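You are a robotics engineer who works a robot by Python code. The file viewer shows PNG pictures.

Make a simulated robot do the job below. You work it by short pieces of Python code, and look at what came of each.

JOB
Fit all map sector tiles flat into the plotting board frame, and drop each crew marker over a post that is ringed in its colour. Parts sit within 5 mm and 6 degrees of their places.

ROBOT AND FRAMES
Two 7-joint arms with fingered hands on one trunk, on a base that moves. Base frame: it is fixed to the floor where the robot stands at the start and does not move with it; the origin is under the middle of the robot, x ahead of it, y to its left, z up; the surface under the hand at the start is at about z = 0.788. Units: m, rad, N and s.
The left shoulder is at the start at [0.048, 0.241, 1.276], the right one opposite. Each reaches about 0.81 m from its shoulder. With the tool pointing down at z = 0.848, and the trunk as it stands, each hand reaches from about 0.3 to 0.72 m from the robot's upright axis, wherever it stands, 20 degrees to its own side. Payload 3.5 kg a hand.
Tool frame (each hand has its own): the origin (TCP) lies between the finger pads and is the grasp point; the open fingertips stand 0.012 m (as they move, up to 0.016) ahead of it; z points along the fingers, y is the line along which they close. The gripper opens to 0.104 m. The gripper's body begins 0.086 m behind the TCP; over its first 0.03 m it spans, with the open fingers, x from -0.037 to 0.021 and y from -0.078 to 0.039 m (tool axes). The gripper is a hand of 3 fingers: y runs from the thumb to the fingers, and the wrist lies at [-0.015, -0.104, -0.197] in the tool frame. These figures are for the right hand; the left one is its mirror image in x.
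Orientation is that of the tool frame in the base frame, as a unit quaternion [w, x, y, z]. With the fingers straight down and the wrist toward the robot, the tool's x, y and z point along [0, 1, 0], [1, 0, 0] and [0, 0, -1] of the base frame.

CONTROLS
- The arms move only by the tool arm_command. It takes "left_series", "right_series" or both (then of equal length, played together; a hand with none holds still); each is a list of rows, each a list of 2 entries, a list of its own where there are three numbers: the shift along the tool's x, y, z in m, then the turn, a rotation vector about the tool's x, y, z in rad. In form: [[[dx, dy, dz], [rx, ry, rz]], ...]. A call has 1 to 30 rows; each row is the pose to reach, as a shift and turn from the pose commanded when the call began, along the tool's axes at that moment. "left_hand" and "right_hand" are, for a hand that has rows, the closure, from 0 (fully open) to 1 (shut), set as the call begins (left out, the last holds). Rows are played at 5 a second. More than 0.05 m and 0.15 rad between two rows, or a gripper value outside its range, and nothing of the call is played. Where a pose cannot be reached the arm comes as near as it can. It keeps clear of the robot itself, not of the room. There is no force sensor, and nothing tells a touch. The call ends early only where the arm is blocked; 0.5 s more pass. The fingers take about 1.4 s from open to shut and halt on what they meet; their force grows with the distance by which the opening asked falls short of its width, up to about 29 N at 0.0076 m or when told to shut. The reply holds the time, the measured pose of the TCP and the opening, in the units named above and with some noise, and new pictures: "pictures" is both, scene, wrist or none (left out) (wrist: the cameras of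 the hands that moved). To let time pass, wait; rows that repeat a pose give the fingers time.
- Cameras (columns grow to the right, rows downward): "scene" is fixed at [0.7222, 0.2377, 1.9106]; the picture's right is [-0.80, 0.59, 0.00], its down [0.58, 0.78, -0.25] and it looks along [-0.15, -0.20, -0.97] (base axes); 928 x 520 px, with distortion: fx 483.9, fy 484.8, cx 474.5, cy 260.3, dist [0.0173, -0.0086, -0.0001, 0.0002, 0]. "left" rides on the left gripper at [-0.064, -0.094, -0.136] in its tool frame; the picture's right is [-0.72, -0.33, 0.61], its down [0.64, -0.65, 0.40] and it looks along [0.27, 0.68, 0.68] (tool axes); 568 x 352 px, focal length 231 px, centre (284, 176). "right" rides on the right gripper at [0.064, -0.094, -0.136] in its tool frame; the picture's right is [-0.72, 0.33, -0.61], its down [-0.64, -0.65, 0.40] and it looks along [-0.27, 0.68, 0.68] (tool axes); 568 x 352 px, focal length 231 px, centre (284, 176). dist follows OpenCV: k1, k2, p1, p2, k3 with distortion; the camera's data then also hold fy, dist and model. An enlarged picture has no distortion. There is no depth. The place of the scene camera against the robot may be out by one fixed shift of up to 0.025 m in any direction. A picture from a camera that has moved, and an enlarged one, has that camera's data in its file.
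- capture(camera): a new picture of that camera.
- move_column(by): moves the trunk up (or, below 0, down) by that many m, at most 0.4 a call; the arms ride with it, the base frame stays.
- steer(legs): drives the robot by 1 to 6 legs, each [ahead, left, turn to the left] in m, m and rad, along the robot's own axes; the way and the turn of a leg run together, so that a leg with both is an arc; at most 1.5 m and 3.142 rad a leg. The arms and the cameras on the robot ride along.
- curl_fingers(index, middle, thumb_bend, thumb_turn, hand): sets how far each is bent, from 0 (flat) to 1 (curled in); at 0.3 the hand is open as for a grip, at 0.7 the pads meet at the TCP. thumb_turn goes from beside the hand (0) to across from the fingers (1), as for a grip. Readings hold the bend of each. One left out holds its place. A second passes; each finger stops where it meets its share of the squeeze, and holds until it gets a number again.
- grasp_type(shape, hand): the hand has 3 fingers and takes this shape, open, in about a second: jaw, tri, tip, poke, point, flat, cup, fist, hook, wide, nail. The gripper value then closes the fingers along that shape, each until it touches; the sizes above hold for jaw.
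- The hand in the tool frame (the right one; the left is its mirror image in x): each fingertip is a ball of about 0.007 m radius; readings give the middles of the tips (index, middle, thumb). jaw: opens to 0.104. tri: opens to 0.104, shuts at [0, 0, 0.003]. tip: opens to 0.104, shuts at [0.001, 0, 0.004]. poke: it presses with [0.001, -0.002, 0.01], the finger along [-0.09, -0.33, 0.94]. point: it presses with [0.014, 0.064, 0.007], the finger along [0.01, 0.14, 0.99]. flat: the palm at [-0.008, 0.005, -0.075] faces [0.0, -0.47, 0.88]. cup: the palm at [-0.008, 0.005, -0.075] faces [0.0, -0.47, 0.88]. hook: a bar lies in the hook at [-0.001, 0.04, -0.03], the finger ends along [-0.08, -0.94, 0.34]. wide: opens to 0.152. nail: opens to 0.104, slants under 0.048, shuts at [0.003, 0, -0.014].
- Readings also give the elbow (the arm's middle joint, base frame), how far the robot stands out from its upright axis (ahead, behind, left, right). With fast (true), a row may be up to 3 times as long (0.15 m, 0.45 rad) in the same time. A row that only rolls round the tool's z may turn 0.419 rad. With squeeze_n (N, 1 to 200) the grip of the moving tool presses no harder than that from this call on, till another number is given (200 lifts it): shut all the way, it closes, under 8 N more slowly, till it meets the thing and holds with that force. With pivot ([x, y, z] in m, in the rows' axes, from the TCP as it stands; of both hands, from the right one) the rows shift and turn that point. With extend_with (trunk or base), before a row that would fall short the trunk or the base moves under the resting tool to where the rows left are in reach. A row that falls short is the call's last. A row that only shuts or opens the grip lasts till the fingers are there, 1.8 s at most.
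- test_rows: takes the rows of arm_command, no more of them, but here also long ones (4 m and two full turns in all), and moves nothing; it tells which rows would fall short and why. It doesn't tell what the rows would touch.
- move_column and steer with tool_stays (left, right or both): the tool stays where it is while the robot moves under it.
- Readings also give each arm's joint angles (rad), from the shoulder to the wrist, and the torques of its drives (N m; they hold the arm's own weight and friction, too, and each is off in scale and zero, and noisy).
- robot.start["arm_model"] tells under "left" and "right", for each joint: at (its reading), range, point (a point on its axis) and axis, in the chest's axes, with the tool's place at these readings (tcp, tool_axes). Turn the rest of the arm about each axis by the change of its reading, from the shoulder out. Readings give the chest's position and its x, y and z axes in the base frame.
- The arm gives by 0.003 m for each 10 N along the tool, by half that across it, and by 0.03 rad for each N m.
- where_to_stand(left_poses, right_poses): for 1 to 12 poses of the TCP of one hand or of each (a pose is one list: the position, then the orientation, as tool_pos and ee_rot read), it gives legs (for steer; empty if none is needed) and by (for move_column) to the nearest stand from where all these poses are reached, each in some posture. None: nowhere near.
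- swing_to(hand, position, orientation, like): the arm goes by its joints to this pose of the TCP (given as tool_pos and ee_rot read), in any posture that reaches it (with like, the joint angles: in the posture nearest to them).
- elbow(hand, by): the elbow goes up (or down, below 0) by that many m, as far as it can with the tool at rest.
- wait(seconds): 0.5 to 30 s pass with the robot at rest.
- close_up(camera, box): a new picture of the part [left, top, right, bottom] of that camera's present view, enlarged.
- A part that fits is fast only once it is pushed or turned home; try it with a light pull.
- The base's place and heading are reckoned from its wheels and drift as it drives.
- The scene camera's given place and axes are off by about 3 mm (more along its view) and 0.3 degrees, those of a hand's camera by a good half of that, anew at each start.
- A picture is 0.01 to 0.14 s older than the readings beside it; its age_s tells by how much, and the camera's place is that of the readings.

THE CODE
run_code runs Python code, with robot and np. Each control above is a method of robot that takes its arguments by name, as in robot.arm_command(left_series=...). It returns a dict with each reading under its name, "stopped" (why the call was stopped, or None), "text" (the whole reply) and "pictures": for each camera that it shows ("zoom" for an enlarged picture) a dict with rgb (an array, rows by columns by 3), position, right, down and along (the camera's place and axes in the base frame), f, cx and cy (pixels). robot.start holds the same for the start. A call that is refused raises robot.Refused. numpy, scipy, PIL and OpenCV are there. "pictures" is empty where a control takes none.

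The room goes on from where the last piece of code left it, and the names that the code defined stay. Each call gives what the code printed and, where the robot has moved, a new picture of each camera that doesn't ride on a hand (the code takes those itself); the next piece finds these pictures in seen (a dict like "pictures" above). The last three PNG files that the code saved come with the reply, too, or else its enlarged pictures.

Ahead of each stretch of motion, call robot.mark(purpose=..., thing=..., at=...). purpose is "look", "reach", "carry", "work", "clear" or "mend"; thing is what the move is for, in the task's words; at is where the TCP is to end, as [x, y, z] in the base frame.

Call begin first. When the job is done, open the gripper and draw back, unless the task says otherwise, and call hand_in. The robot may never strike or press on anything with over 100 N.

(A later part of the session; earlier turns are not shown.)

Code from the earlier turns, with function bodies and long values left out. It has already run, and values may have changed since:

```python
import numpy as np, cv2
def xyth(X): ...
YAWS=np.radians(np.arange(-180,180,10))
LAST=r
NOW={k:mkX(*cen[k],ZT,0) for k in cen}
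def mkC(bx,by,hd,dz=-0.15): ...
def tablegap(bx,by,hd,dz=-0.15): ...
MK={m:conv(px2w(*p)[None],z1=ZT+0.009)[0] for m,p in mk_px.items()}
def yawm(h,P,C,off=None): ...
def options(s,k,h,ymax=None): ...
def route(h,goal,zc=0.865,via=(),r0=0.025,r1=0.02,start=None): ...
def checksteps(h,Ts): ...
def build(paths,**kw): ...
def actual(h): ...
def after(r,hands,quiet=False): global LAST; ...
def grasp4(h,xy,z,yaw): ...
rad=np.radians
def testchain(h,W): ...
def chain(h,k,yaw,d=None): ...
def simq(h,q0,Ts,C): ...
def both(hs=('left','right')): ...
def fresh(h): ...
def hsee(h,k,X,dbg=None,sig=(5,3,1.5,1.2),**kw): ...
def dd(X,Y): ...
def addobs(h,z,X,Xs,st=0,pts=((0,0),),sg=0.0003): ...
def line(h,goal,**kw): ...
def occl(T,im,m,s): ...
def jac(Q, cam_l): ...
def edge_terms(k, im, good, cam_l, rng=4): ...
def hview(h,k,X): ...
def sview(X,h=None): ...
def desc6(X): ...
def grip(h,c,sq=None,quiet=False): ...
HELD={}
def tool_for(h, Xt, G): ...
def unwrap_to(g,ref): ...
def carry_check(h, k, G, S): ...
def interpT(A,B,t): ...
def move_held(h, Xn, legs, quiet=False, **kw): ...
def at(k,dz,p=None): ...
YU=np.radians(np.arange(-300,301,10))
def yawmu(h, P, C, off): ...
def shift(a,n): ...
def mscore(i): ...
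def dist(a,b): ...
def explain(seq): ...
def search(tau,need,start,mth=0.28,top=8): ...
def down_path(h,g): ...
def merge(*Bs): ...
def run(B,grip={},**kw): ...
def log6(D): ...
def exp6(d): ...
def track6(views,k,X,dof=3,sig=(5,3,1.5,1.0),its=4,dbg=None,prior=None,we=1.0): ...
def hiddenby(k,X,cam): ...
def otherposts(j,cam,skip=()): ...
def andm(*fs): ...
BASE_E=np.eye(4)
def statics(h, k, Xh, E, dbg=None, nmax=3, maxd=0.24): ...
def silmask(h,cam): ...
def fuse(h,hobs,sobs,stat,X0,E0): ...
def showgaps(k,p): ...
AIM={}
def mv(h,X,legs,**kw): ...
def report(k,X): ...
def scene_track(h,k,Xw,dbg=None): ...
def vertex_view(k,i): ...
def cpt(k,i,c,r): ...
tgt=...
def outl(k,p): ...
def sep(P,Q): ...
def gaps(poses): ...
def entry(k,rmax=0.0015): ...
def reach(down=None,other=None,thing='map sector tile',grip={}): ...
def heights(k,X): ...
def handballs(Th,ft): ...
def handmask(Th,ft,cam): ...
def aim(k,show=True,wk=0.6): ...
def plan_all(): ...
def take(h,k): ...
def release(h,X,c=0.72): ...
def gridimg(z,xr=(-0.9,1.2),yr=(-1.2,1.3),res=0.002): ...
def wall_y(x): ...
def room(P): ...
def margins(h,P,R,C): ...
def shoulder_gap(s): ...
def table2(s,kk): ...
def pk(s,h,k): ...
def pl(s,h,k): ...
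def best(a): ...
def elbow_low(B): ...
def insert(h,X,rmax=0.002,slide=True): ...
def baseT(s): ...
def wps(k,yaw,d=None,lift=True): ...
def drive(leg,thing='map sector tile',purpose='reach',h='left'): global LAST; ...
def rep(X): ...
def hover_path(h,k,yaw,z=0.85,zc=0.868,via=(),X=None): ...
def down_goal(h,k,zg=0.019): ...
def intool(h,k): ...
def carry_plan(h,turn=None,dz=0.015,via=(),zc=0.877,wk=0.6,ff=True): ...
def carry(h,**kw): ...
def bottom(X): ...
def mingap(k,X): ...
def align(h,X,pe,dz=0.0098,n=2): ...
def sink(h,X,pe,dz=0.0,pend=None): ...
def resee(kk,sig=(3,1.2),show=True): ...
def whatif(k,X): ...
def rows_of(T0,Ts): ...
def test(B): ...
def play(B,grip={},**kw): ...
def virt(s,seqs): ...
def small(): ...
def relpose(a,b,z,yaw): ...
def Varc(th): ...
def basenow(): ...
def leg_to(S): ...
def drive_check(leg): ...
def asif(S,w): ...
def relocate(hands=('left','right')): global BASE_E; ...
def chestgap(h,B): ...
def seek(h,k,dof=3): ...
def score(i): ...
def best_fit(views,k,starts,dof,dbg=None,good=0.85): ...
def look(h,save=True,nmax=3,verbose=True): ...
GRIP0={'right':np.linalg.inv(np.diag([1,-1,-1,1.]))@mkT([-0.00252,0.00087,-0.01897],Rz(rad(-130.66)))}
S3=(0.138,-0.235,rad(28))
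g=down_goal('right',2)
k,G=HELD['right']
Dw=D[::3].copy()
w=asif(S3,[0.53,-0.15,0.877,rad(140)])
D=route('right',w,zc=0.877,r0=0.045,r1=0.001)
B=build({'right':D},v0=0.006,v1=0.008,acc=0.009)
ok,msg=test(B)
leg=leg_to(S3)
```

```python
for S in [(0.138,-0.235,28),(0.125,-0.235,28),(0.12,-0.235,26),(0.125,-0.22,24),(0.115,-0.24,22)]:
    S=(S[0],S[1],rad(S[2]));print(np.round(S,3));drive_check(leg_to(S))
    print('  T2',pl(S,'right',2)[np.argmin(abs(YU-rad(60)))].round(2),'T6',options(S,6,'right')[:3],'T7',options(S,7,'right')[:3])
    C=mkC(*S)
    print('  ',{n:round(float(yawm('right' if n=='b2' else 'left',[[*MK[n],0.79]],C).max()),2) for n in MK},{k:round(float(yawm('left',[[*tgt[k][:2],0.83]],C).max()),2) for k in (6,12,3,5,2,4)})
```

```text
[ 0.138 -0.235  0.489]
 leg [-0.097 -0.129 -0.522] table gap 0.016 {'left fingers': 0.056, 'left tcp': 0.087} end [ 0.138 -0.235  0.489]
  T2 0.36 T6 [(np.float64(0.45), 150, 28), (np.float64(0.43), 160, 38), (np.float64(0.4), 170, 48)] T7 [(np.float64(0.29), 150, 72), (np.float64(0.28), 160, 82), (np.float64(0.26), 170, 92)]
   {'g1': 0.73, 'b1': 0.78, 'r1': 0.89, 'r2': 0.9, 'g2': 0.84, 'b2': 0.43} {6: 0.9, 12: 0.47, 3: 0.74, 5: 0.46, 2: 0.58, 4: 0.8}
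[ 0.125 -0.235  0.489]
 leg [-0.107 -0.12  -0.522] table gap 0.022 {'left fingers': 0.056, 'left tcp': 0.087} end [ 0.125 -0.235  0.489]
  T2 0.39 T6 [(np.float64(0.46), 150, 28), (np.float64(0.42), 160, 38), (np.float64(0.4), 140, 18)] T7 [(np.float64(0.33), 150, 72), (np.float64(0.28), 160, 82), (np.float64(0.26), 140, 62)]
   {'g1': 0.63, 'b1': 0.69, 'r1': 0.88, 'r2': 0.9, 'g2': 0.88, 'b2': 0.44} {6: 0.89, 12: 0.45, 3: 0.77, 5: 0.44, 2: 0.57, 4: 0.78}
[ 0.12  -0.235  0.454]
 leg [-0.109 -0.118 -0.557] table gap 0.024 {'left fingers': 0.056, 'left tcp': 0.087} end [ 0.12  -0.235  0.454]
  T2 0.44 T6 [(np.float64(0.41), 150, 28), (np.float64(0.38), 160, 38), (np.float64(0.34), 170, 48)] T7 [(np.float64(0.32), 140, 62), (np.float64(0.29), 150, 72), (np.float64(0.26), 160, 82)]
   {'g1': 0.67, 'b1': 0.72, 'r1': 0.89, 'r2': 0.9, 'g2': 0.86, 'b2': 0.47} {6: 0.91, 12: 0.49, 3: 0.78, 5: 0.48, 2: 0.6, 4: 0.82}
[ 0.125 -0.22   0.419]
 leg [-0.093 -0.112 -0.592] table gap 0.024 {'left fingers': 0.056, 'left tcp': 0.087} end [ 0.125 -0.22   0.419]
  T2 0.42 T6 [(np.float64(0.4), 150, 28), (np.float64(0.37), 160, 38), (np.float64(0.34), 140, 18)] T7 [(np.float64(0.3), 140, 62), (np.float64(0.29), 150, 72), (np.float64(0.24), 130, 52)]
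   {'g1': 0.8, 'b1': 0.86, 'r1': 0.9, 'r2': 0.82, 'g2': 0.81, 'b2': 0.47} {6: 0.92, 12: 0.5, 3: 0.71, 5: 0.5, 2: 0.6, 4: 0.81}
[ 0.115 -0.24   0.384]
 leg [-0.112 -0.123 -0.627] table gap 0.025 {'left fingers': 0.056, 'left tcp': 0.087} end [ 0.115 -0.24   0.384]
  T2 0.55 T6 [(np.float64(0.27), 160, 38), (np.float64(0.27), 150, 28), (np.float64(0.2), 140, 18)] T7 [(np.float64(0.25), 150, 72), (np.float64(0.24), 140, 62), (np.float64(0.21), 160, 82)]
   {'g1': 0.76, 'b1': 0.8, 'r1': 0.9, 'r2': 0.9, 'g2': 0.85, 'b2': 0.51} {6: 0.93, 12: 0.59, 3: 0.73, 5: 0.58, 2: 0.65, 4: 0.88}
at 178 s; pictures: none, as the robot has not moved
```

```python
S3=(0.12,-0.235,rad(26));leg=leg_to(S3);assert drive_check(leg)>0.02
r=drive(leg,purpose='carry',h='right');relocate();print(xyth(basenow()),tablegap(*xyth(basenow())))
X2=look('right')
B,g=carry_plan('right',ff=False);print(test(B),chestgap('right',B))
```

```text
leg [-0.109 -0.118 -0.557] table gap 0.024 {'left fingers': 0.056, 'left tcp': 0.087} end [ 0.12  -0.235  0.454]
 moved [-0.1357 -0.0839 -0.567 ] now [0.122, -0.2367, 0.44] t 180.0 [0.531, 0.24, 0.503, 0.509]
left [0.4481 0.1712 0.874 ] yaw 17.28 tilt [-0.13 -0.  ] err [-2.4  1.9 -1.2] gap 0.0302 elbow [0.1263, 0.2393, 0.9203] q [0.6, 0.71, -0.36, 2.33, 0.61, -1.7, 0.61]
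right [ 0.5193 -0.1702  0.8767] yaw 137.29 tilt [-0.2   0.01] err [ 1.6  1.  -0.3] gap 0.0037 elbow [0.5895, -0.5045, 1.0701] q [1.52, 0.83, -1.44, 2.02, 1.88, -1.15, -0.87]
 cmd check left [ 1.8  -0.1  -0.04 -0.01  0.02 -0.25]
 cmd check right [-2.05  0.12  0.29  0.11  0.23 -0.14]
  left 3 [-0.37  2.64 -0.13] [(0.8, 0.988, 0.08)]
  left 1 [-0.55  2.51 -0.11] [(0.94, 0.951, 0.19)]
  left 9 [-0.7   2.65 -0.08] [(0.77, 0.965, 0.13)]
  right 12 [ 2.53 -0.93 -0.07] [(0.77, 0.808, 0.11)]
  right 13 [-9.33 -9.59  4.05] [(0.45, 0.043, 0.59)]
  right 10 [ 3.14 -1.03  0.31] [(0.39, 0.261, 0.15)]
 base error: turn 0.36 deg, at the board [-0.0022  0.0013] res [[-0.9, 1.0], [-1.2, 1.0], [-1.2, 1.1], [2.4, -2.4]]
[ 0.1209608  -0.23792356  0.44945712] 0.04664890313919673
 in tool [ -2.18  -0.46 -18.93] th -151.82 tilt [ 3.05 -1.21] [(0.65, 0.913, 0.1)] | scene [-0.    0.01 -0.05] [(0.49, 0.932, 0.23)] used | statics [(12, (0.57, 0.955, 0.11)), (10, (0.24, 0.963, 0.09))]
 FUSED [ 516.54 -164.85  858.09] th 75.79 tilt [-3.06 -1.49] sd [0.08 0.07 0.15 0.13 0.15 0.06] maxres 1.5 cam err [-2.3  1.9  0.1]
 aim 2 [-0.34  0.05 -0.13] least later gaps [(0.45, 1, 6), (0.73, 0, 6), (0.88, 0, 6)]
 gaps 12:0.7/0.8 10:0.8/0.9 F:1.0/0.8 F:0.6/0.5 13:4.4/4.4
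 goal [ 0.4301 -0.1811  0.8311] yaw 178.0 clear (np.float64(9.0), 'tile 10')
 elbow guess right lowest [ 0.597 -0.441  1.041] room 0.173 at [ 0.59 -0.5   1.07] end q [ 1.44  0.6  -1.54  2.05  1.88 -1.35 -1.29] ikerr 0.0000
(True, '10 rows: every row is in reach') 0.10309172993787766
at 180 s; pictures: scene, a.png
```

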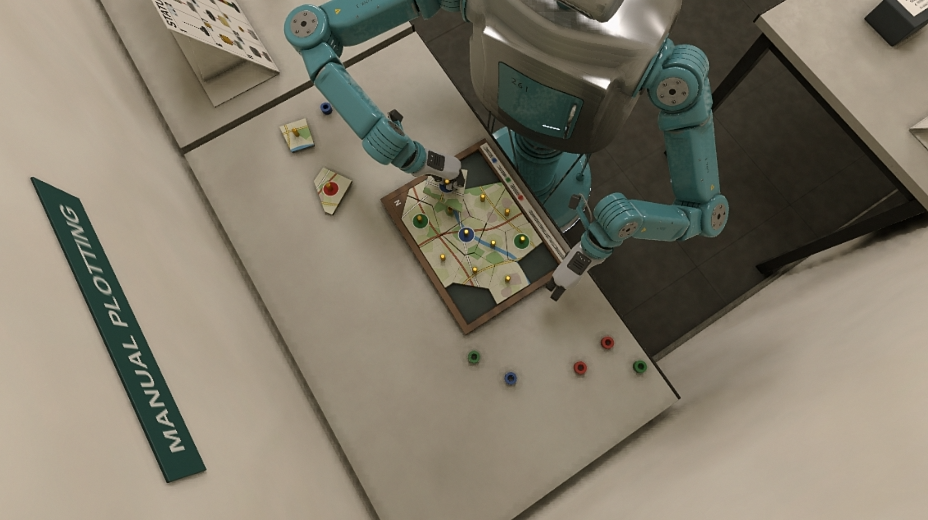

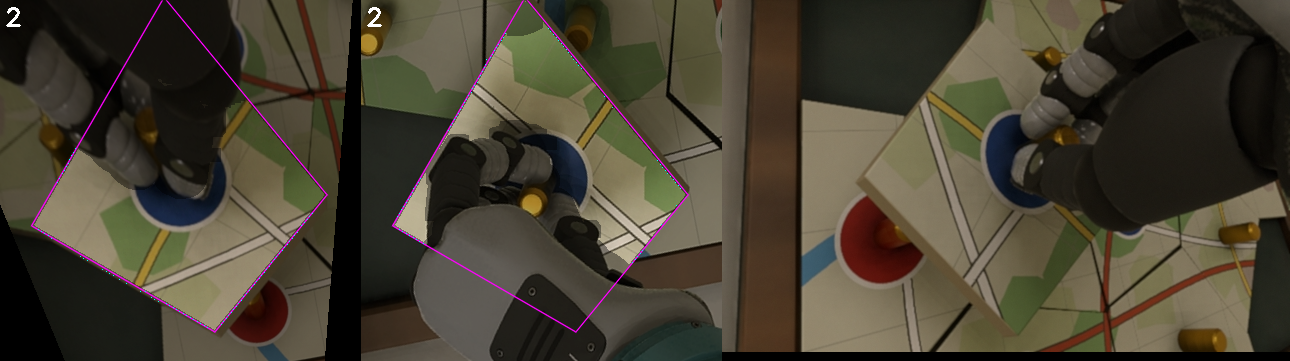

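```python
Xn=carry('right',ff=False,dz=0.016);pe,gm=entry(2)
```

```text
aim 2 [-0.34  0.05 -0.13] least later gaps [(0.45, 1, 6), (0.73, 0, 6), (0.88, 0, 6)]
 gaps 12:0.7/0.8 10:0.8/0.9 F:1.0/0.8 F:0.6/0.5 13:4.4/4.4
 goal [ 0.4301 -0.1811  0.8321] yaw 178.0 clear (np.float64(9.0), 'tile 10')
 elbow guess right lowest [ 0.597 -0.441  1.042] room 0.173 at [ 0.59 -0.5   1.07] end q [ 1.44  0.6  -1.54  2.05  1.88 -1.35 -1.29] ikerr 0.0000
right [ 0.4291 -0.1826  0.8312] yaw 177.81 tilt [-0.09  0.14] err [-1.1 -1.5 -0.9] gap 0.0034 elbow [0.5945, -0.4469, 1.042] q [1.43, 0.6, -1.53, 2.06, 1.87, -1.36, -1.28]
["right joints allow a turn about the tool's z of: [1.222, -2.269]"]
 in tool [ -2.04  -0.32 -19.15] th -150.47 tilt [ 2.31 -1.59] [(0.66, 0.917, 0.09)] | scene [ 0.1  -0.26 -0.14] [(0.5, 0.929, 0.31)] NOT used | statics [(10, (0.48, 0.915, 0.05)), (8, (0.68, 0.955, 0.18)), (12, (0.41, 0.975, 0.11))]
 FUSED [ 425.61 -179.    812.43] th 117.59 tilt [-1.63 -2.12] sd [0.18 0.11 0.25 0.18 0.17 0.11] maxres 1.7 cam err [-1.9  0.4  0.3]
 off aim [-2.71 -0.82  1.06] dz 15.2 gaps 12:2.4/3.9 10:1.8/3.9 F:-0.7/0.6 F:-3.1/-1.3 13:7.5/7.5
 corner heights [14.8 18.1 16.6 12. ]
 entry [-0.37 -0.28 -0.  ] gaps 12:1.0/1.1 10:1.2/1.3 F:0.8/0.5 F:0.3/0.1 13:4.8/4.8
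at 182 s; pictures: scene, a.png
```

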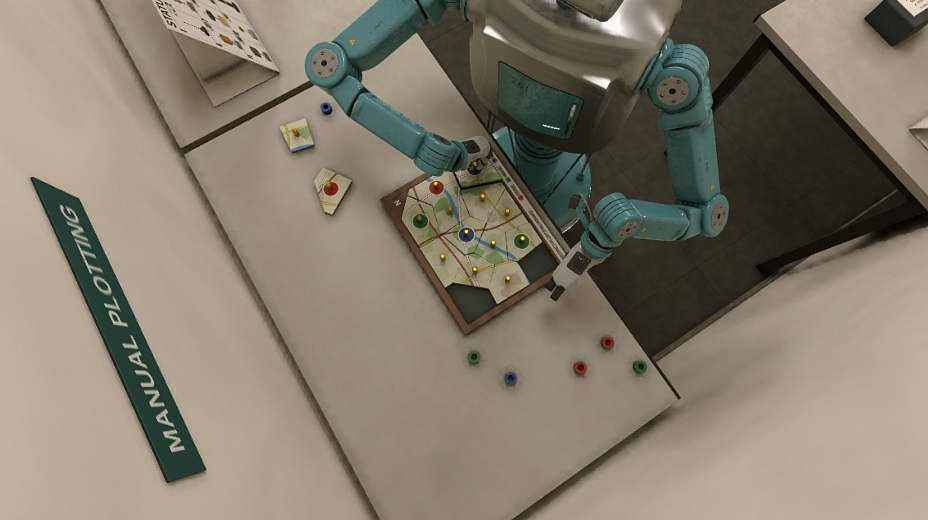

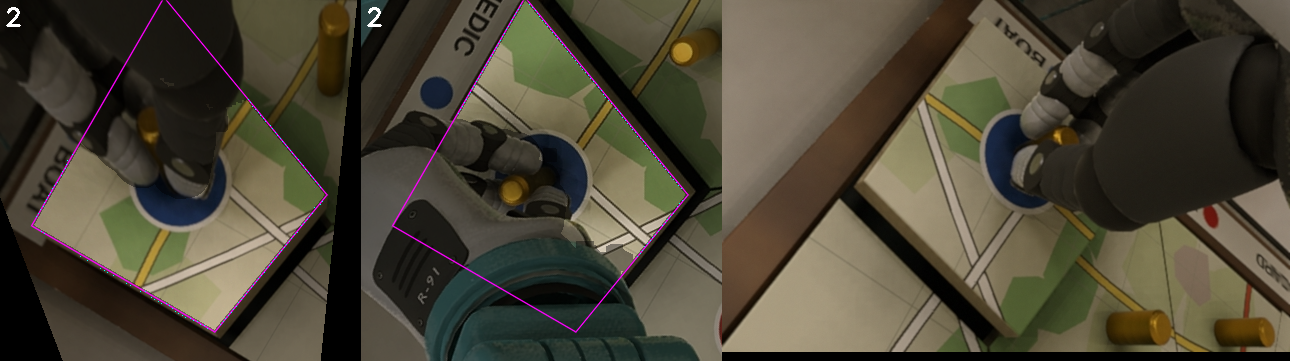

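```python
Xn=align('right',Xn,pe,dz=0.0105)
```

```text
right [ 0.4334 -0.1831  0.8288] yaw 177.00 tilt [1.46 2.03] err [ 0.2 -1.9  1.6] gap 0.0034 elbow [0.5914, -0.4522, 1.0347] q [1.4, 0.63, -1.52, 2.04, 1.89, -1.34, -1.34]
["right joints allow a turn about the tool's z of: [1.222, -2.443]"]
 in tool [ -1.98  -0.3  -19.15] th -150.60 tilt [ 2.47 -1.58] [(0.66, 0.917, 0.06)] | scene [ 0.   -0.05  0.03] [(0.51, 0.907, 0.16)] used | statics [(10, (0.48, 0.902, 0.04)), (8, (0.68, 0.952, 0.22)), (12, (0.43, 0.935, 0.09))]
 FUSED [ 428.93 -178.33  808.24] th 116.71 tilt [-0.12 -0.52] sd [0.07 0.08 0.17 0.14 0.16 0.07] maxres 2.2 cam err [-2.5  1.4 -1.5]
 off entry [0.98 0.13 0.18] min gap -0.1
 off aim [ 0.61 -0.14  0.18] dz 11.0 gaps 12:-0.1/0.3 10:0.5/1.0 F:0.8/0.8 F:1.0/1.2 13:4.2/4.2
 corner heights [10.7 11.5 11.5 10.6]
at 183 s; pictures: scene, a.png
```

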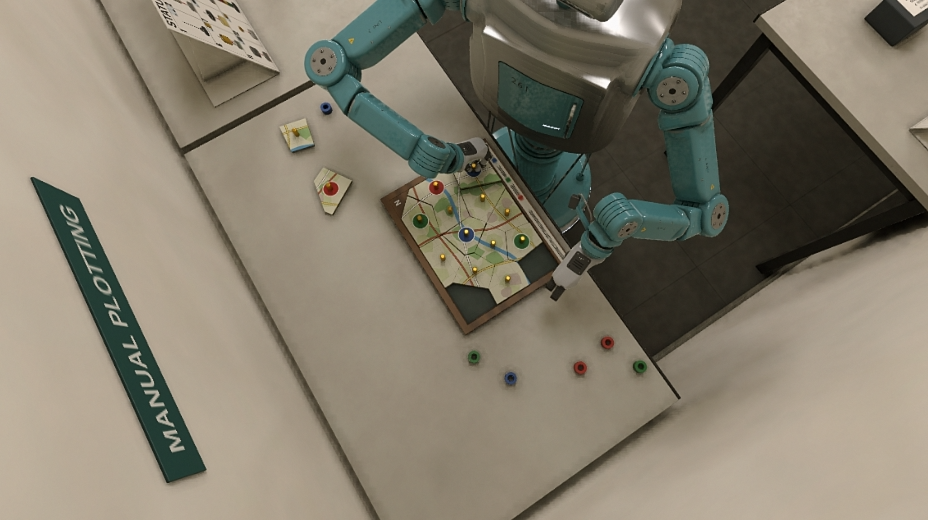

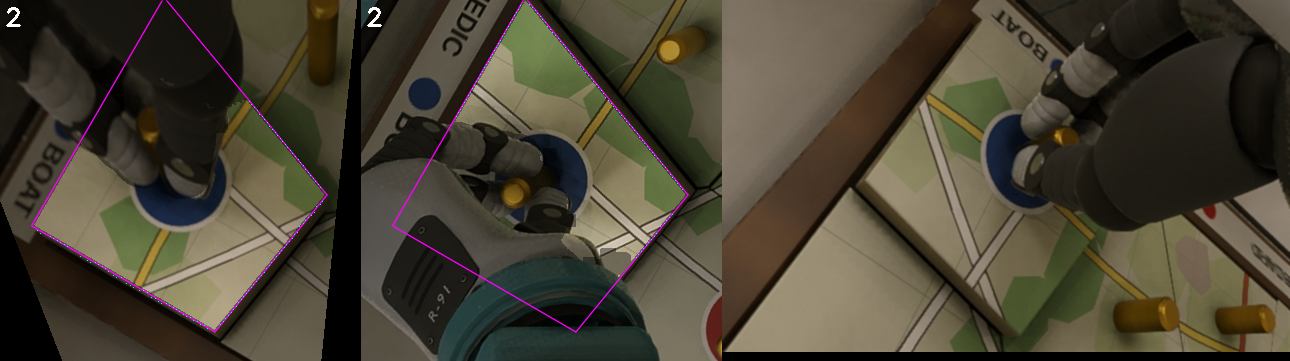

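```python
Xn=align('right',Xn,pe,dz=0.0092,n=1)
```

```text
right [ 0.4322 -0.1824  0.8252] yaw 176.90 tilt [1.63 2.4 ] err [-0.1 -1.  -0.2] gap 0.0034 elbow [0.5936, -0.451, 1.0337] q [1.4, 0.63, -1.52, 2.04, 1.89, -1.34, -1.34]
["right joints allow a turn about the tool's z of: [1.222, -2.443]"]
 in tool [ -1.81  -0.23 -19.16] th -151.98 tilt [ 2.15 -1.46] [(0.66, 0.922, 0.1)] | scene [-0.05 -0.13 -0.05] [(0.51, 0.896, 0.15)] used | statics [(10, (0.49, 0.9, 0.07)), (8, (0.67, 0.951, 0.24)), (12, (0.41, 0.968, 0.1))]
 FUSED [ 427.66 -178.71  806.85] th 115.24 tilt [0.35 0.06] sd [0.08 0.08 0.18 0.15 0.16 0.07] maxres 1.8 cam err [-2.5  0.4  0.5]
 off entry [-0.29 -0.25 -1.29] min gap -0.4
 off aim [-0.66 -0.52 -1.3 ] dz 9.6 gaps 12:2.1/0.6 10:2.5/0.3 F:1.5/-0.7 F:1.4/-1.2 13:6.2/6.2
 corner heights [ 9.4  9.3  9.7 10.1]
at 184 s; pictures: scene, a.png
```

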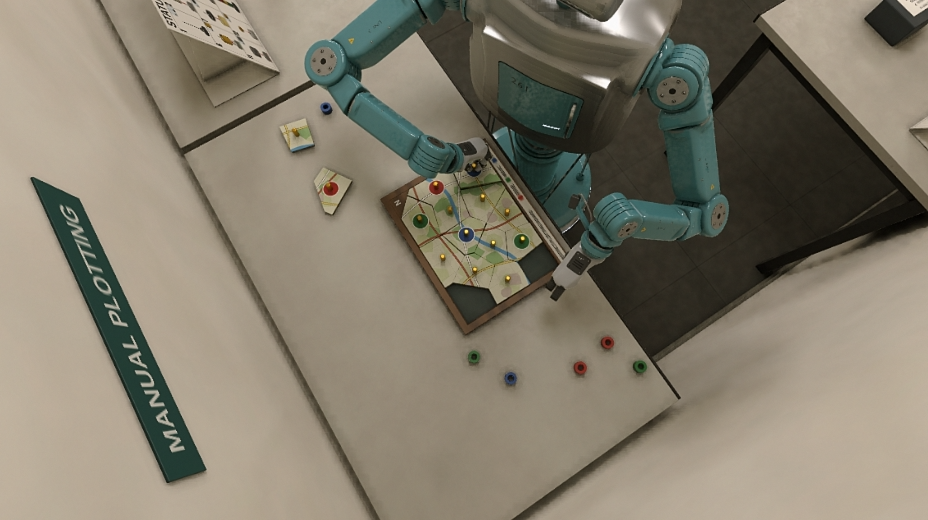

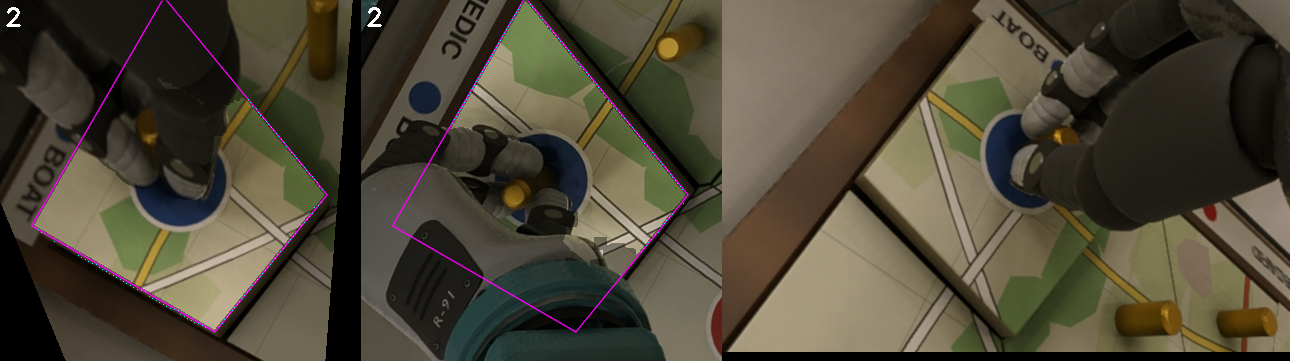

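```python
pe2=pe+[-0.0002,-0.00015,rad(-0.55)];showgaps(2,pe2)
Xn=sink('right',Xn,pe2,pend=AIM[2]+[0,0,rad(-0.3)])
```

```text
gaps 12:1.5/0.9 10:1.8/1.0 F:1.0/-0.1 F:0.6/-0.5 13:5.5/5.5
right [ 0.4331 -0.1828  0.8163] yaw 177.53 tilt [1.58 2.38] err [ 0.1 -2.1  0.6] gap 0.0034 elbow [0.5914, -0.4514, 1.0278] q [1.38, 0.62, -1.52, 2.01, 1.87, -1.34, -1.37]
["right joints allow a turn about the tool's z of: [1.396, -2.443]"]
 in tool [ -1.75  -0.29 -19.25] th -151.62 tilt [ 2.2  -1.77] [(0.66, 0.918, 0.12)] | scene [ 0.15 -0.32 -0.28] [(0.5, 0.907, 0.3)] NOT used | statics [(10, (0.51, 0.926, 0.04)), (8, (0.66, 0.95, 0.2)), (12, (0.42, 0.976, 0.09))]
 FUSED [ 428.   -177.85  796.79] th 116.19 tilt [-0.17  0.27] sd [0.17 0.11 0.23 0.17 0.16 0.1 ] maxres 1.8 cam err [-2.7  1.5 -0.5]
 off aim [-0.31  0.33 -0.34] dz -0.4 gaps 12:1.3/1.0 10:0.8/0.4 F:1.6/0.9 F:0.6/-0.1 13:4.5/4.5
 corner heights [-0.1 -0.4 -0.7 -0.4]
at 185 s; pictures: scene, a.png
```

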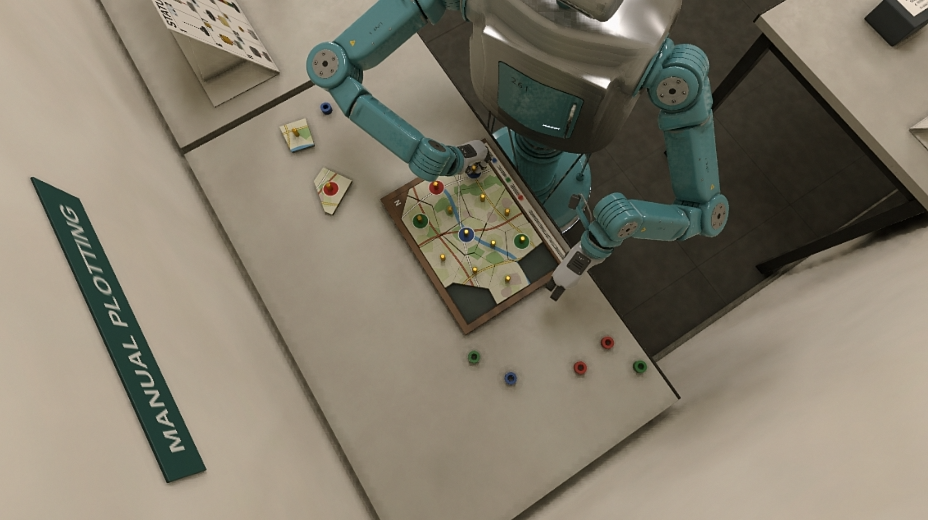

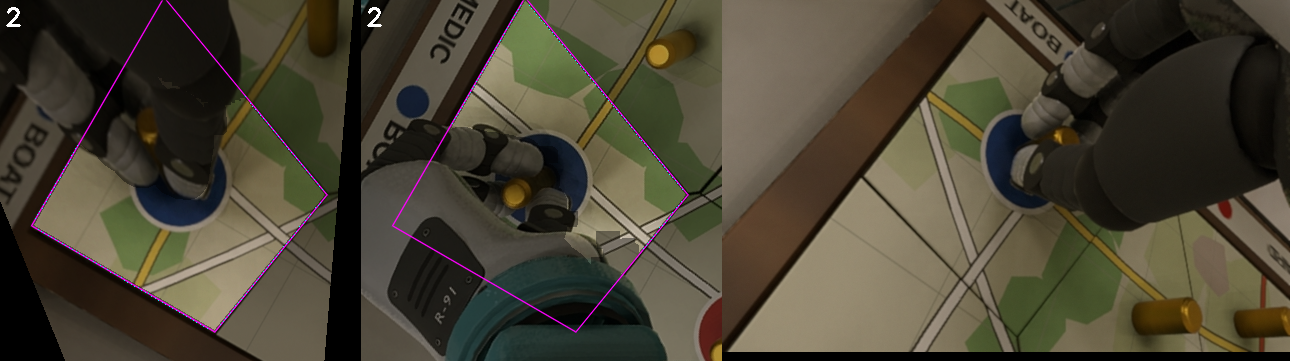

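```python
release('right',Xn);GRIP0['right']=None
S=xyth(basenow());C=mkC(*S)
print(LAST['left_fingertips'],LAST['left_finger_gap'],LAST['right_fingertips'],LAST['right_finger_gap'])
for n in MK:
    h='right' if n=='b2' else 'left';m=yawm(h,[[*MK[n],0.797]],C)[0];print(n,{int(round(np.degrees(y))):round(float(a),2) for y,a in zip(YAWS,m) if a>0.3})
for k in (6,12,3,5,2,4):
    m=yawm('left',[[*tgt[k][:2],0.83]],C)[0];print(k,{int(round(np.degrees(y))):round(float(a),2) for y,a in zip(YAWS,m) if a>0.3})
m=yawm('right',[[*tgt[2][:2],0.83]],C)[0];print('right 2',{int(round(np.degrees(y))):round(float(a),2) for y,a in zip(YAWS,m) if a>0.3})
print(options(S,6,'right')[:5],options(S,7,'right')[:5])
for yaw in (140,150,160):
    B=build({'right':hover_path('right',6,yaw)},v0=0.008);print(yaw,test(B));elbow_low(B)
```

```text
["right joints allow a turn about the tool's z of: [1.396, -2.443]"]
 on release [0.1  0.08 0.08] off aim [-0.21  0.41 -0.26] dz -0.5 gaps 12:1.2/0.9 10:0.7/0.4 F:1.6/1.0 F:0.6/0.0 13:4.5/4.5
 corner heights [-0.  -0.4 -0.8 -0.7]
[[-0.0068, 0.0208, 0.0042], [0.0109, 0.0214, 0.0044], [-0.0001, -0.0233, 0.0039]] 0.0302 [[0.0061, 0.0218, 0.0046], [-0.0106, 0.0219, 0.0033], [0.0006, -0.0219, 0.0032]] 0.0272
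g1 {-20: 0.34, -10: 0.5, 0: 0.6, 10: 0.66, 20: 0.69, 30: 0.69, 40: 0.66, 50: 0.59, 60: 0.48, 70: 0.31}
b1 {-10: 0.44, 0: 0.57, 10: 0.66, 20: 0.72, 30: 0.74, 40: 0.74, 50: 0.7, 60: 0.63, 70: 0.53, 80: 0.37}
r1 {-40: 0.43, -30: 0.54, -20: 0.67, -10: 0.81, 0: 0.91, 10: 0.91, 20: 0.9, 30: 0.9, 40: 0.89, 50: 0.88, 60: 0.84, 70: 0.72, 80: 0.66, 90: 0.59, 100: 0.54, 110: 0.5, 120: 0.46, 130: 0.42, 140: 0.36}
r2 {-60: 0.35, -50: 0.42, -40: 0.52, -30: 0.63, -20: 0.76, -10: 0.9, 0: 0.83, 10: 0.76, 20: 0.69, 30: 0.65, 40: 0.61, 50: 0.6, 60: 0.6, 70: 0.63, 80: 0.62, 90: 0.52, 100: 0.5, 110: 0.43, 120: 0.41, 130: 0.39, 140: 0.32}
g2 {0: 0.38, 10: 0.53, 20: 0.68, 30: 0.81, 40: 0.86, 50: 0.83, 60: 0.81, 70: 0.82, 80: 0.76, 90: 0.64, 100: 0.6, 110: 0.51, 120: 0.5, 130: 0.43, 140: 0.43, 150: 0.38, 160: 0.36}
b2 {-180: 0.31, 20: 0.34, 30: 0.41, 40: 0.48, 50: 0.43, 160: 0.37, 170: 0.35}
6 {-80: 0.45, -70: 0.63, -60: 0.78, -50: 0.87, -40: 0.91, -30: 0.91, -20: 0.9, -10: 0.89, 0: 0.88, 10: 0.86, 20: 0.83, 30: 0.76, 40: 0.68, 50: 0.6, 60: 0.56, 70: 0.48, 80: 0.42, 90: 0.36}
12 {-110: 0.31, -100: 0.37, -90: 0.43, -80: 0.47, -70: 0.49, -60: 0.51, -50: 0.51, -40: 0.49, -30: 0.46, -20: 0.43, -10: 0.38, 0: 0.32}
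3 {-180: 0.42, -170: 0.47, -160: 0.48, -150: 0.56, -140: 0.59, -130: 0.63, -120: 0.69, -110: 0.78, -100: 0.71, -90: 0.64, -80: 0.56, -70: 0.49, -60: 0.41, -50: 0.34, 160: 0.34, 170: 0.42}
5 {-90: 0.31, -80: 0.38, -70: 0.43, -60: 0.47, -50: 0.49, -40: 0.49, -30: 0.48, -20: 0.46, -10: 0.42, 0: 0.38, 10: 0.33}
2 {-150: 0.33, -140: 0.4, -130: 0.46, -120: 0.51, -110: 0.57, -100: 0.61, -90: 0.54, -80: 0.47, -70: 0.35}
4 {-150: 0.31, -140: 0.39, -130: 0.47, -120: 0.54, -110: 0.61, -100: 0.68, -90: 0.74, -80: 0.79, -70: 0.83, -60: 0.75, -50: 0.67, -40: 0.61, -30: 0.55, -20: 0.51, -10: 0.49, 0: 0.48, 10: 0.49, 20: 0.52, 30: 0.52, 40: 0.44, 50: 0.37, 60: 0.32}
right 2 {-180: 0.46, -170: 0.51, -160: 0.54, -150: 0.57, -140: 0.58, -130: 0.57, -120: 0.53, -110: 0.5, -100: 0.45, -90: 0.41, -80: 0.37, -70: 0.34, 160: 0.35, 170: 0.41}
[(np.float64(0.39), 150, 28), (np.float64(0.38), 160, 38), (np.float64(0.34), 170, 48), (np.float64(0.32), 140, 18), (np.float64(0.29), -180, -302)] [(np.float64(0.31), 140, 62), (np.float64(0.3), 150, 72), (np.float64(0.27), 160, 82), (np.float64(0.26), 130, 52), (np.float64(0.21), 120, 42)]
140 (True, '12 rows: every row is in reach')
 elbow guess right lowest [ 0.594 -0.448  1.034] room 0.130 at [ 0.57 -0.56  1.08] end q [ 1.5   0.93 -1.38  1.04  2.06 -1.68 -1.89] ikerr 0.0000
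150 (True, '12 rows: every row is in reach')
 elbow guess right lowest [ 0.594 -0.448  1.034] room 0.138 at [ 0.58 -0.55  1.08] end q [ 1.52  0.86 -1.4   0.97  2.02 -1.78 -2.04] ikerr 0.0000
160 (True, '12 rows: every row is in reach')
 elbow guess right lowest [ 0.594 -0.448  1.034] room 0.147 at [ 0.58 -0.53  1.08] end q [ 1.55  0.8  -1.42  0.9   1.97 -1.87 -2.2 ] ikerr 0.0000
at 187 s; pictures: scene, a.png
```

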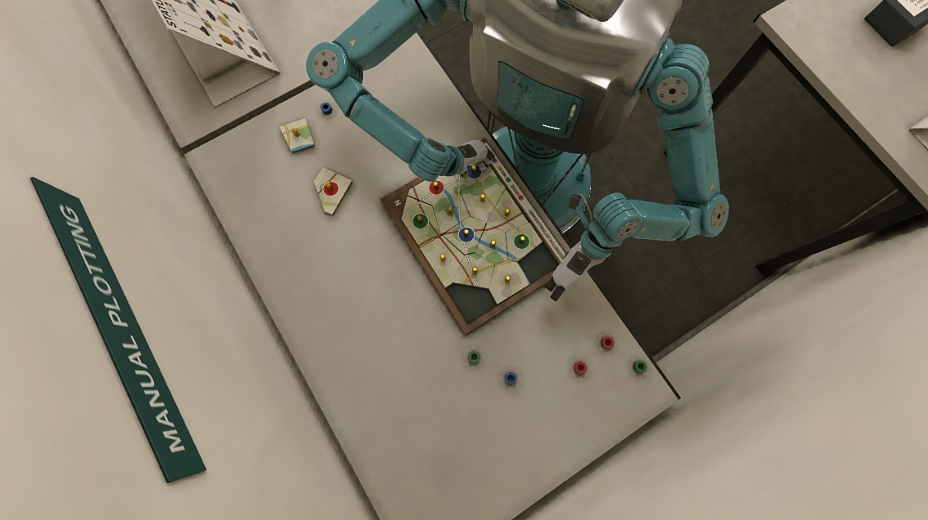

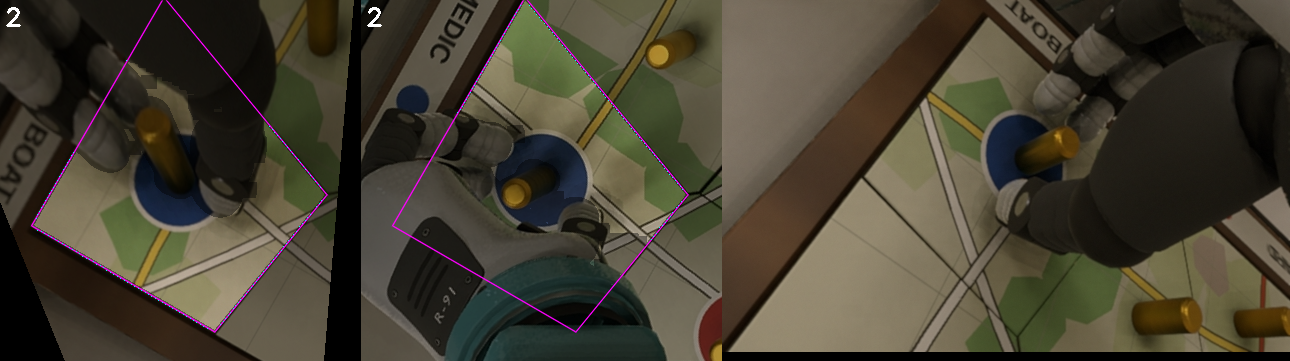

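```python
def repP(p): return (np.linalg.inv(BASE_E)@[p[0],p[1],p[2] if len(p)>2 else 0,1])[:3]
gl=grasp4('left',repP(MK['r2'])[:2],0.845,rad(10))
Dl=route('left',gl,zc=0.868,r0=0.001,r1=0.015)
Bl=build({'left':Dl},v0=0.008);print(test(Bl));elbow_low(Bl)
Dr=hover_path('right',6,150)
B=merge(build({'right':Dr},v0=0.008),Bl);ok,msg=test(B);print(msg);assert ok
robot.mark(purpose='reach',thing='map sector tile',at=B['right'][1][:3].round(4).tolist());play(B,{'left':0.56})
X,info=seek('right',6);print(dd(X,rep(NOW[6])),info['v'])
resee([2,12,10,13,0,5],show=2);small()
```

```text
(True, '7 rows: every row is in reach')
 elbow guess left lowest [0.114 0.241 0.925] room 0.241 at [0.07 0.27 0.96] end q [ 0.5   0.93 -0.1   1.81  1.01 -1.28 -0.  ] ikerr 0.0000
12 rows: every row is in reach
right [ 0.743  -0.3591  0.851 ] yaw 149.98 tilt [-0.03  0.26] err [ 0.1 -0.3  1. ] gap 0.0273 elbow [0.5905, -0.5206, 1.0775] q [1.55, 0.87, -1.43, 0.98, 2.04, -1.78, -2.04]
left [0.4338 0.3441 0.8446] yaw 10.05 tilt [-0.29 -0.08] err [-0.5  1.1 -0.4] gap 0.045 elbow [0.0698, 0.2702, 0.9599] q [0.5, 0.93, -0.09, 1.82, 1.01, -1.29, 0.0]
["left joints allow a turn about the tool's z of: [2.793, -1.396]", "right joints allow a turn about the tool's z of: [4.538, -1.222]"]
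[ 1.51 -1.33  0.07] [(0.78, 0.927, 0.13)]
 tile 2 moved [ 0.3  -0.22 -0.23] off target [-0.25  0.24 -0.61] [(0.97, 0.995, 0.09)] 
 tile 12 moved [ 0.02 -0.09 -0.  ] off target [-0.85 -0.73 -0.11] [(0.97, 0.995, 0.09)] 
 tile 10 moved [ 0.02 -0.05 -0.  ] off target [-0.6  -0.22 -0.32] [(0.97, 0.981, 0.09)] 
 tile 13 moved [ 0.01 -0.1   0.  ] off target [-0.53 -1.58 -0.38] [(0.98, 0.988, 0.13)] 
 tile 0 moved [ 0.02 -0.08  0.  ] off target [0.56 0.77 0.2 ] [(0.98, 0.992, 0.12)] 
 tile 5 moved [-0.02 -0.07 -0.  ] off target [0.18 0.26 0.45] [(0.98, 0.996, 0.11)]
at 190 s; pictures: scene, view.png
```

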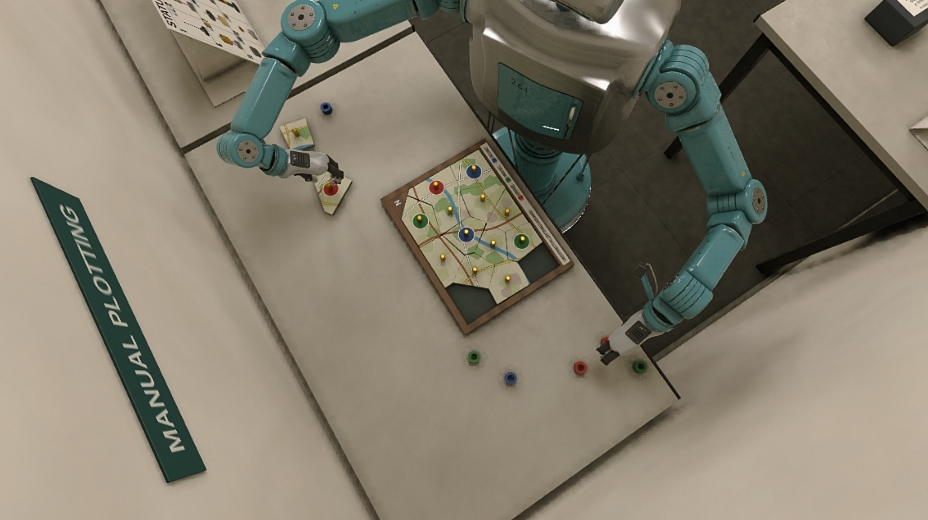

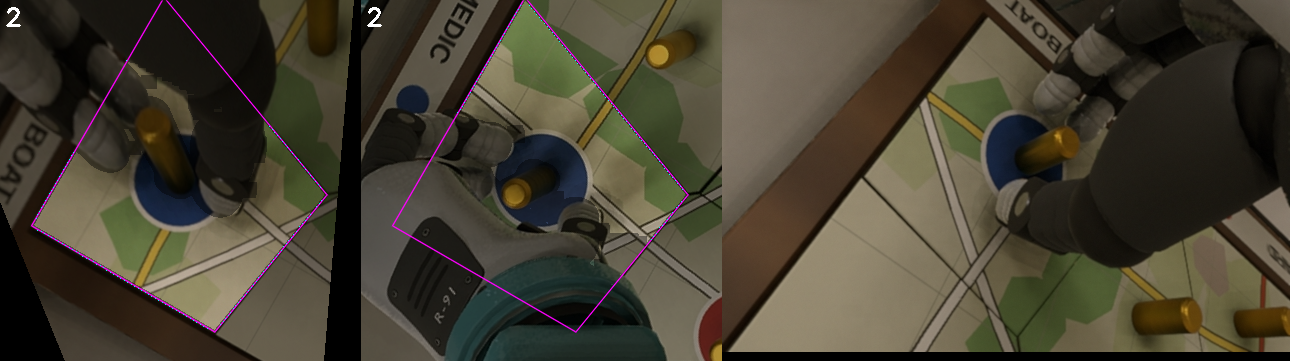

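```python
resee([1,3,11,9,4,8],show=2);plan_all()
g=down_goal('right',6);reach(down=('right',g));X6=take('right',6);GRIP0['right']=HELD['right'][1].copy()
B,g=carry_plan('right');print(test(B))
```

```text
tile 1 moved [ 0.    0.   -0.01] off target [ 0.8  -0.49 -1.14] [(0.98, 0.969, 0.13)] 
 tile 3 moved [ 0. -0.  0.] off target [ 0.31 -0.06 -0.93] [(0.96, 0.994, 0.08)] 
 tile 11 moved [-0.    0.01  0.01] off target [ 0.23 -0.25 -0.19] [(1.0, 0.994, 0.17)] 
 tile 9 moved [-0.  0. -0.] off target [ 0.79  0.13 -0.91] [(0.97, 0.981, 0.06)] 
 tile 4 moved [ 0.02 -0.09  0.  ] off target [-0.33 -1.32  1.08] [(0.97, 0.995, 0.11)] 
 tile 8 moved [ 0.   -0.02 -0.  ] off target [ 1.04  0.28 -0.75] [(0.96, 0.993, 0.12)] 
6 [ 0.9  0.6 -0.1] 11:2.2/2.1 0:0.8/0.9 1:1.1/0.5 F:0.2/-0.0 F:0.3/0.2
7 [ 0.2  0.1 -0.4] 1:1.4/2.3 3:1.7/1.0 F:1.0/0.4 F:1.3/0.7
 hand cam vs scene [ 1.51 -1.33  0.07] [(0.78, 0.927, 0.14)]
 elbow guess right lowest [ 0.591 -0.505  1.062] room 0.164 at [ 0.59 -0.51  1.08] end q [ 1.48  0.83 -1.44  0.9   2.02 -1.72 -2.12] ikerr 0.0000
right [ 0.7447 -0.3606  0.8079] yaw 149.95 tilt [-0.09  0.22] err [ 0.3 -0.7 -0.3] gap 0.0273 elbow [0.589, -0.5071, 1.0608] q [1.47, 0.82, -1.43, 0.89, 2.01, -1.73, -2.12]
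["right joints allow a turn about the tool's z of: [4.538, -1.047]"]
 post in tool [-2.   0.5 19. ] [ 1.88 -1.91  0.02] z 788.9 [(0.53, 0.919, 0.07)]
["right joints allow a turn about the tool's z of: [4.538, -1.047]"]
 gap 0.0035 [[0.0062, 0.0124, 0.0041], [-0.0108, 0.007, 0.0036], [0.0014, -0.0094, 0.0023]] t 1.6
 in tool [ -0.79  -0.61 -18.89] th 115.74 tilt [0.24 0.08] [(0.6, 0.946, 0.05)] | scene [-0.01  0.4   0.09] [(0.51, 0.902, 0.09)] used | statics []
 FUSED [ 742.4  -355.37  788.46] th -3.80 tilt [-0.04  0.13] sd [0.09 0.48 0.91 0.2  0.17 0.1 ] maxres 1.0 cam err [-1.2  1.5 -1. ]
 aim 6 [ 0.6   0.34 -0.12] least later gaps [(1.0, 3, 7), (1.43, 1, 7), (1.67, 3, 7)]
 gaps 11:1.9/1.8 0:0.5/0.7 1:0.9/0.2 F:0.4/0.2 F:0.6/0.5
 goal [0.6279 0.0809 0.8311] yaw 32.8 clear (np.float64(9.0), 'tile 0')
 elbow guess right lowest [ 0.591 -0.508  1.065] room 0.150 at [ 0.59 -0.53  1.08] end q [ 1.61  0.   -1.68  1.28  0.82 -1.21  1.33] ikerr 0.0000
(True, '21 rows: every row is in reach')
at 193 s; pictures: scene, a.png
```

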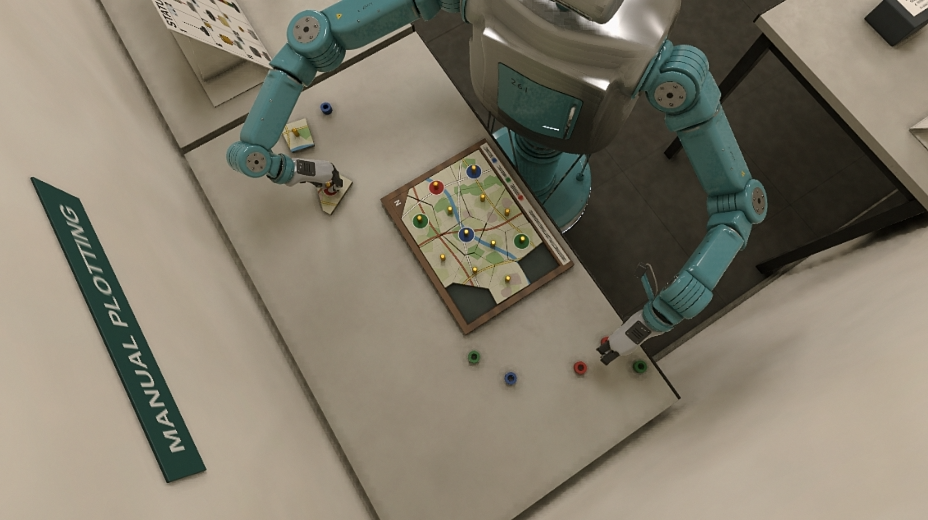

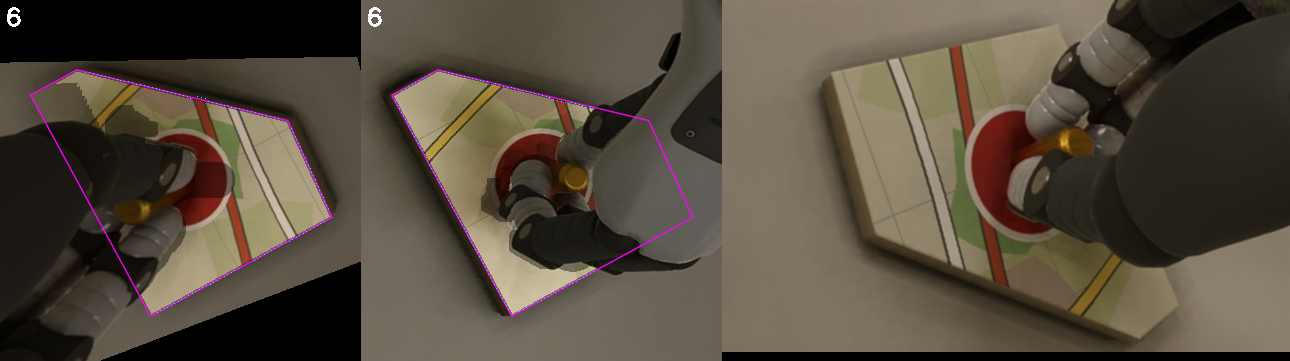

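```python
Xn=carry('right',dz=0.016);pe,gm=entry(6)
```

```text
aim 6 [ 0.6   0.34 -0.12] least later gaps [(1.0, 3, 7), (1.43, 1, 7), (1.67, 3, 7)]
 gaps 11:1.9/1.8 0:0.5/0.7 1:0.9/0.2 F:0.4/0.2 F:0.6/0.5
 goal [0.6279 0.0809 0.8321] yaw 32.8 clear (np.float64(9.0), 'tile 0')
 elbow guess right lowest [ 0.591 -0.508  1.065] room 0.150 at [ 0.59 -0.53  1.08] end q [ 1.61  0.   -1.68  1.28  0.82 -1.21  1.33] ikerr 0.0000
right [0.6287 0.0819 0.8335] yaw 32.61 tilt [0.32 0.04] err [0.8 1.  1.4] gap 0.0022 elbow [0.5603, -0.2642, 1.0644] q [1.58, 0.0, -1.63, 1.27, 0.78, -1.23, 1.3]
["right joints allow a turn about the tool's z of: [0.873, -1.571]"]
 in tool [ -1.04  -0.28 -19.2 ] th 114.53 tilt [ 2.39 -0.68] [(0.64, 0.946, 0.06)] | scene [ 0.17  0.2  -0.01] [(0.42, 0.977, 0.19)] used | statics [(11, (0.6, 0.978, 0.11)), (0, (0.25, 0.819, 0.05))]
 FUSED [627.02  85.16 813.67] th -122.62 tilt [-0.78  2.41] sd [0.1  0.07 0.25 0.2  0.2  0.07] maxres 1.9 cam err [ 0.7  2.8 -0.2]
 off aim [ 1.25  2.68 -0.5 ] dz 16.5 gaps 11:4.2/4.8 0:2.9/3.3 1:1.7/1.4 F:-0.1/-1.2 F:-1.9/-2.7
 corner heights [16.  14.3 17.7 18.5 16.8]
 entry [ 0.39  0.33 -0.01] gaps 11:2.4/2.3 0:0.8/1.0 1:1.2/0.6 F:0.1/-0.1 F:0.2/0.1
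at 198 s; pictures: scene, a.png
```

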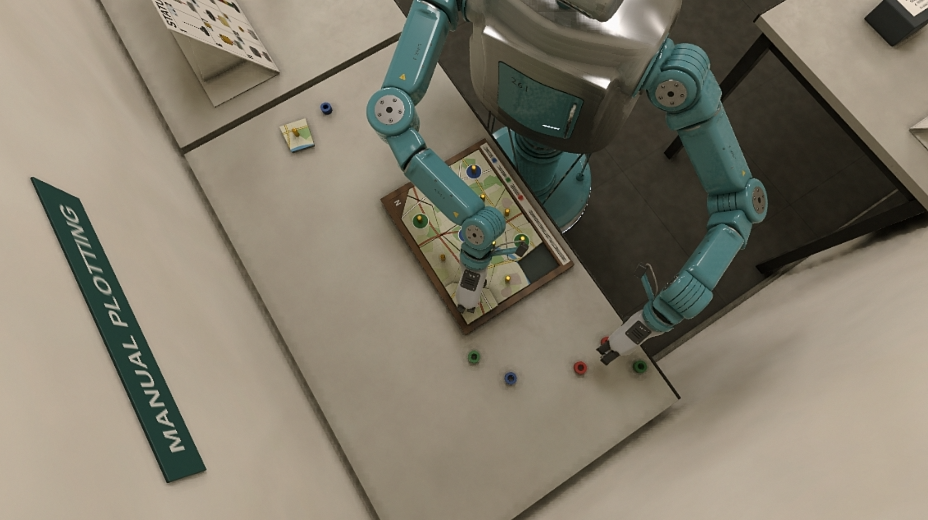

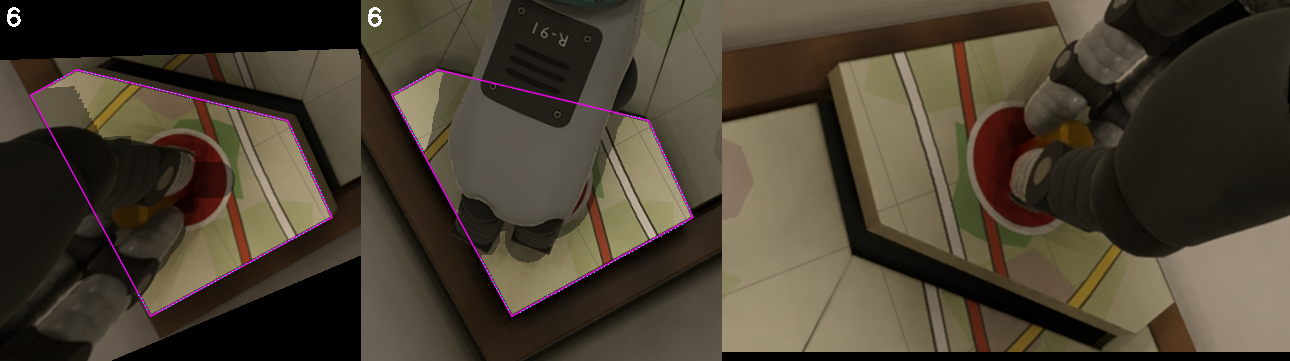

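```python
Xn=align('right',Xn,pe,dz=0.0100)
```

```text
right [0.627  0.0793 0.8267] yaw 33.06 tilt [ 0.83 -2.27] err [0.8 1.1 1.2] gap 0.0022 elbow [0.5638, -0.2682, 1.061] q [1.57, 0.01, -1.66, 1.31, 0.72, -1.23, 1.35]
["right joints allow a turn about the tool's z of: [0.873, -1.571]"]
 in tool [ -1.11  -0.3  -19.2 ] th 114.60 tilt [ 2.4 -0.7] [(0.64, 0.949, 0.06)] | scene [0.19 0.18 0.02] [(0.43, 0.972, 0.08)] used | statics [(11, (0.62, 0.962, 0.11)), (0, (0.26, 0.807, 0.05))]
 FUSED [626.19  82.2  807.03] th -122.04 tilt [-0.07 -0.04] sd [0.09 0.08 0.26 0.18 0.19 0.06] maxres 2.6 cam err [ 0.4  1.8 -0.2]
 off entry [ 0.03 -0.61  0.09] min gap 0.3
 off aim [ 0.43 -0.28  0.08] dz 9.8 gaps 11:2.0/1.8 0:0.3/0.4 1:1.4/0.6 F:-0.1/-0.1 F:0.8/0.8
 corner heights [9.9 9.8 9.7 9.8 9.9]
at 198 s; pictures: scene, a.png
```

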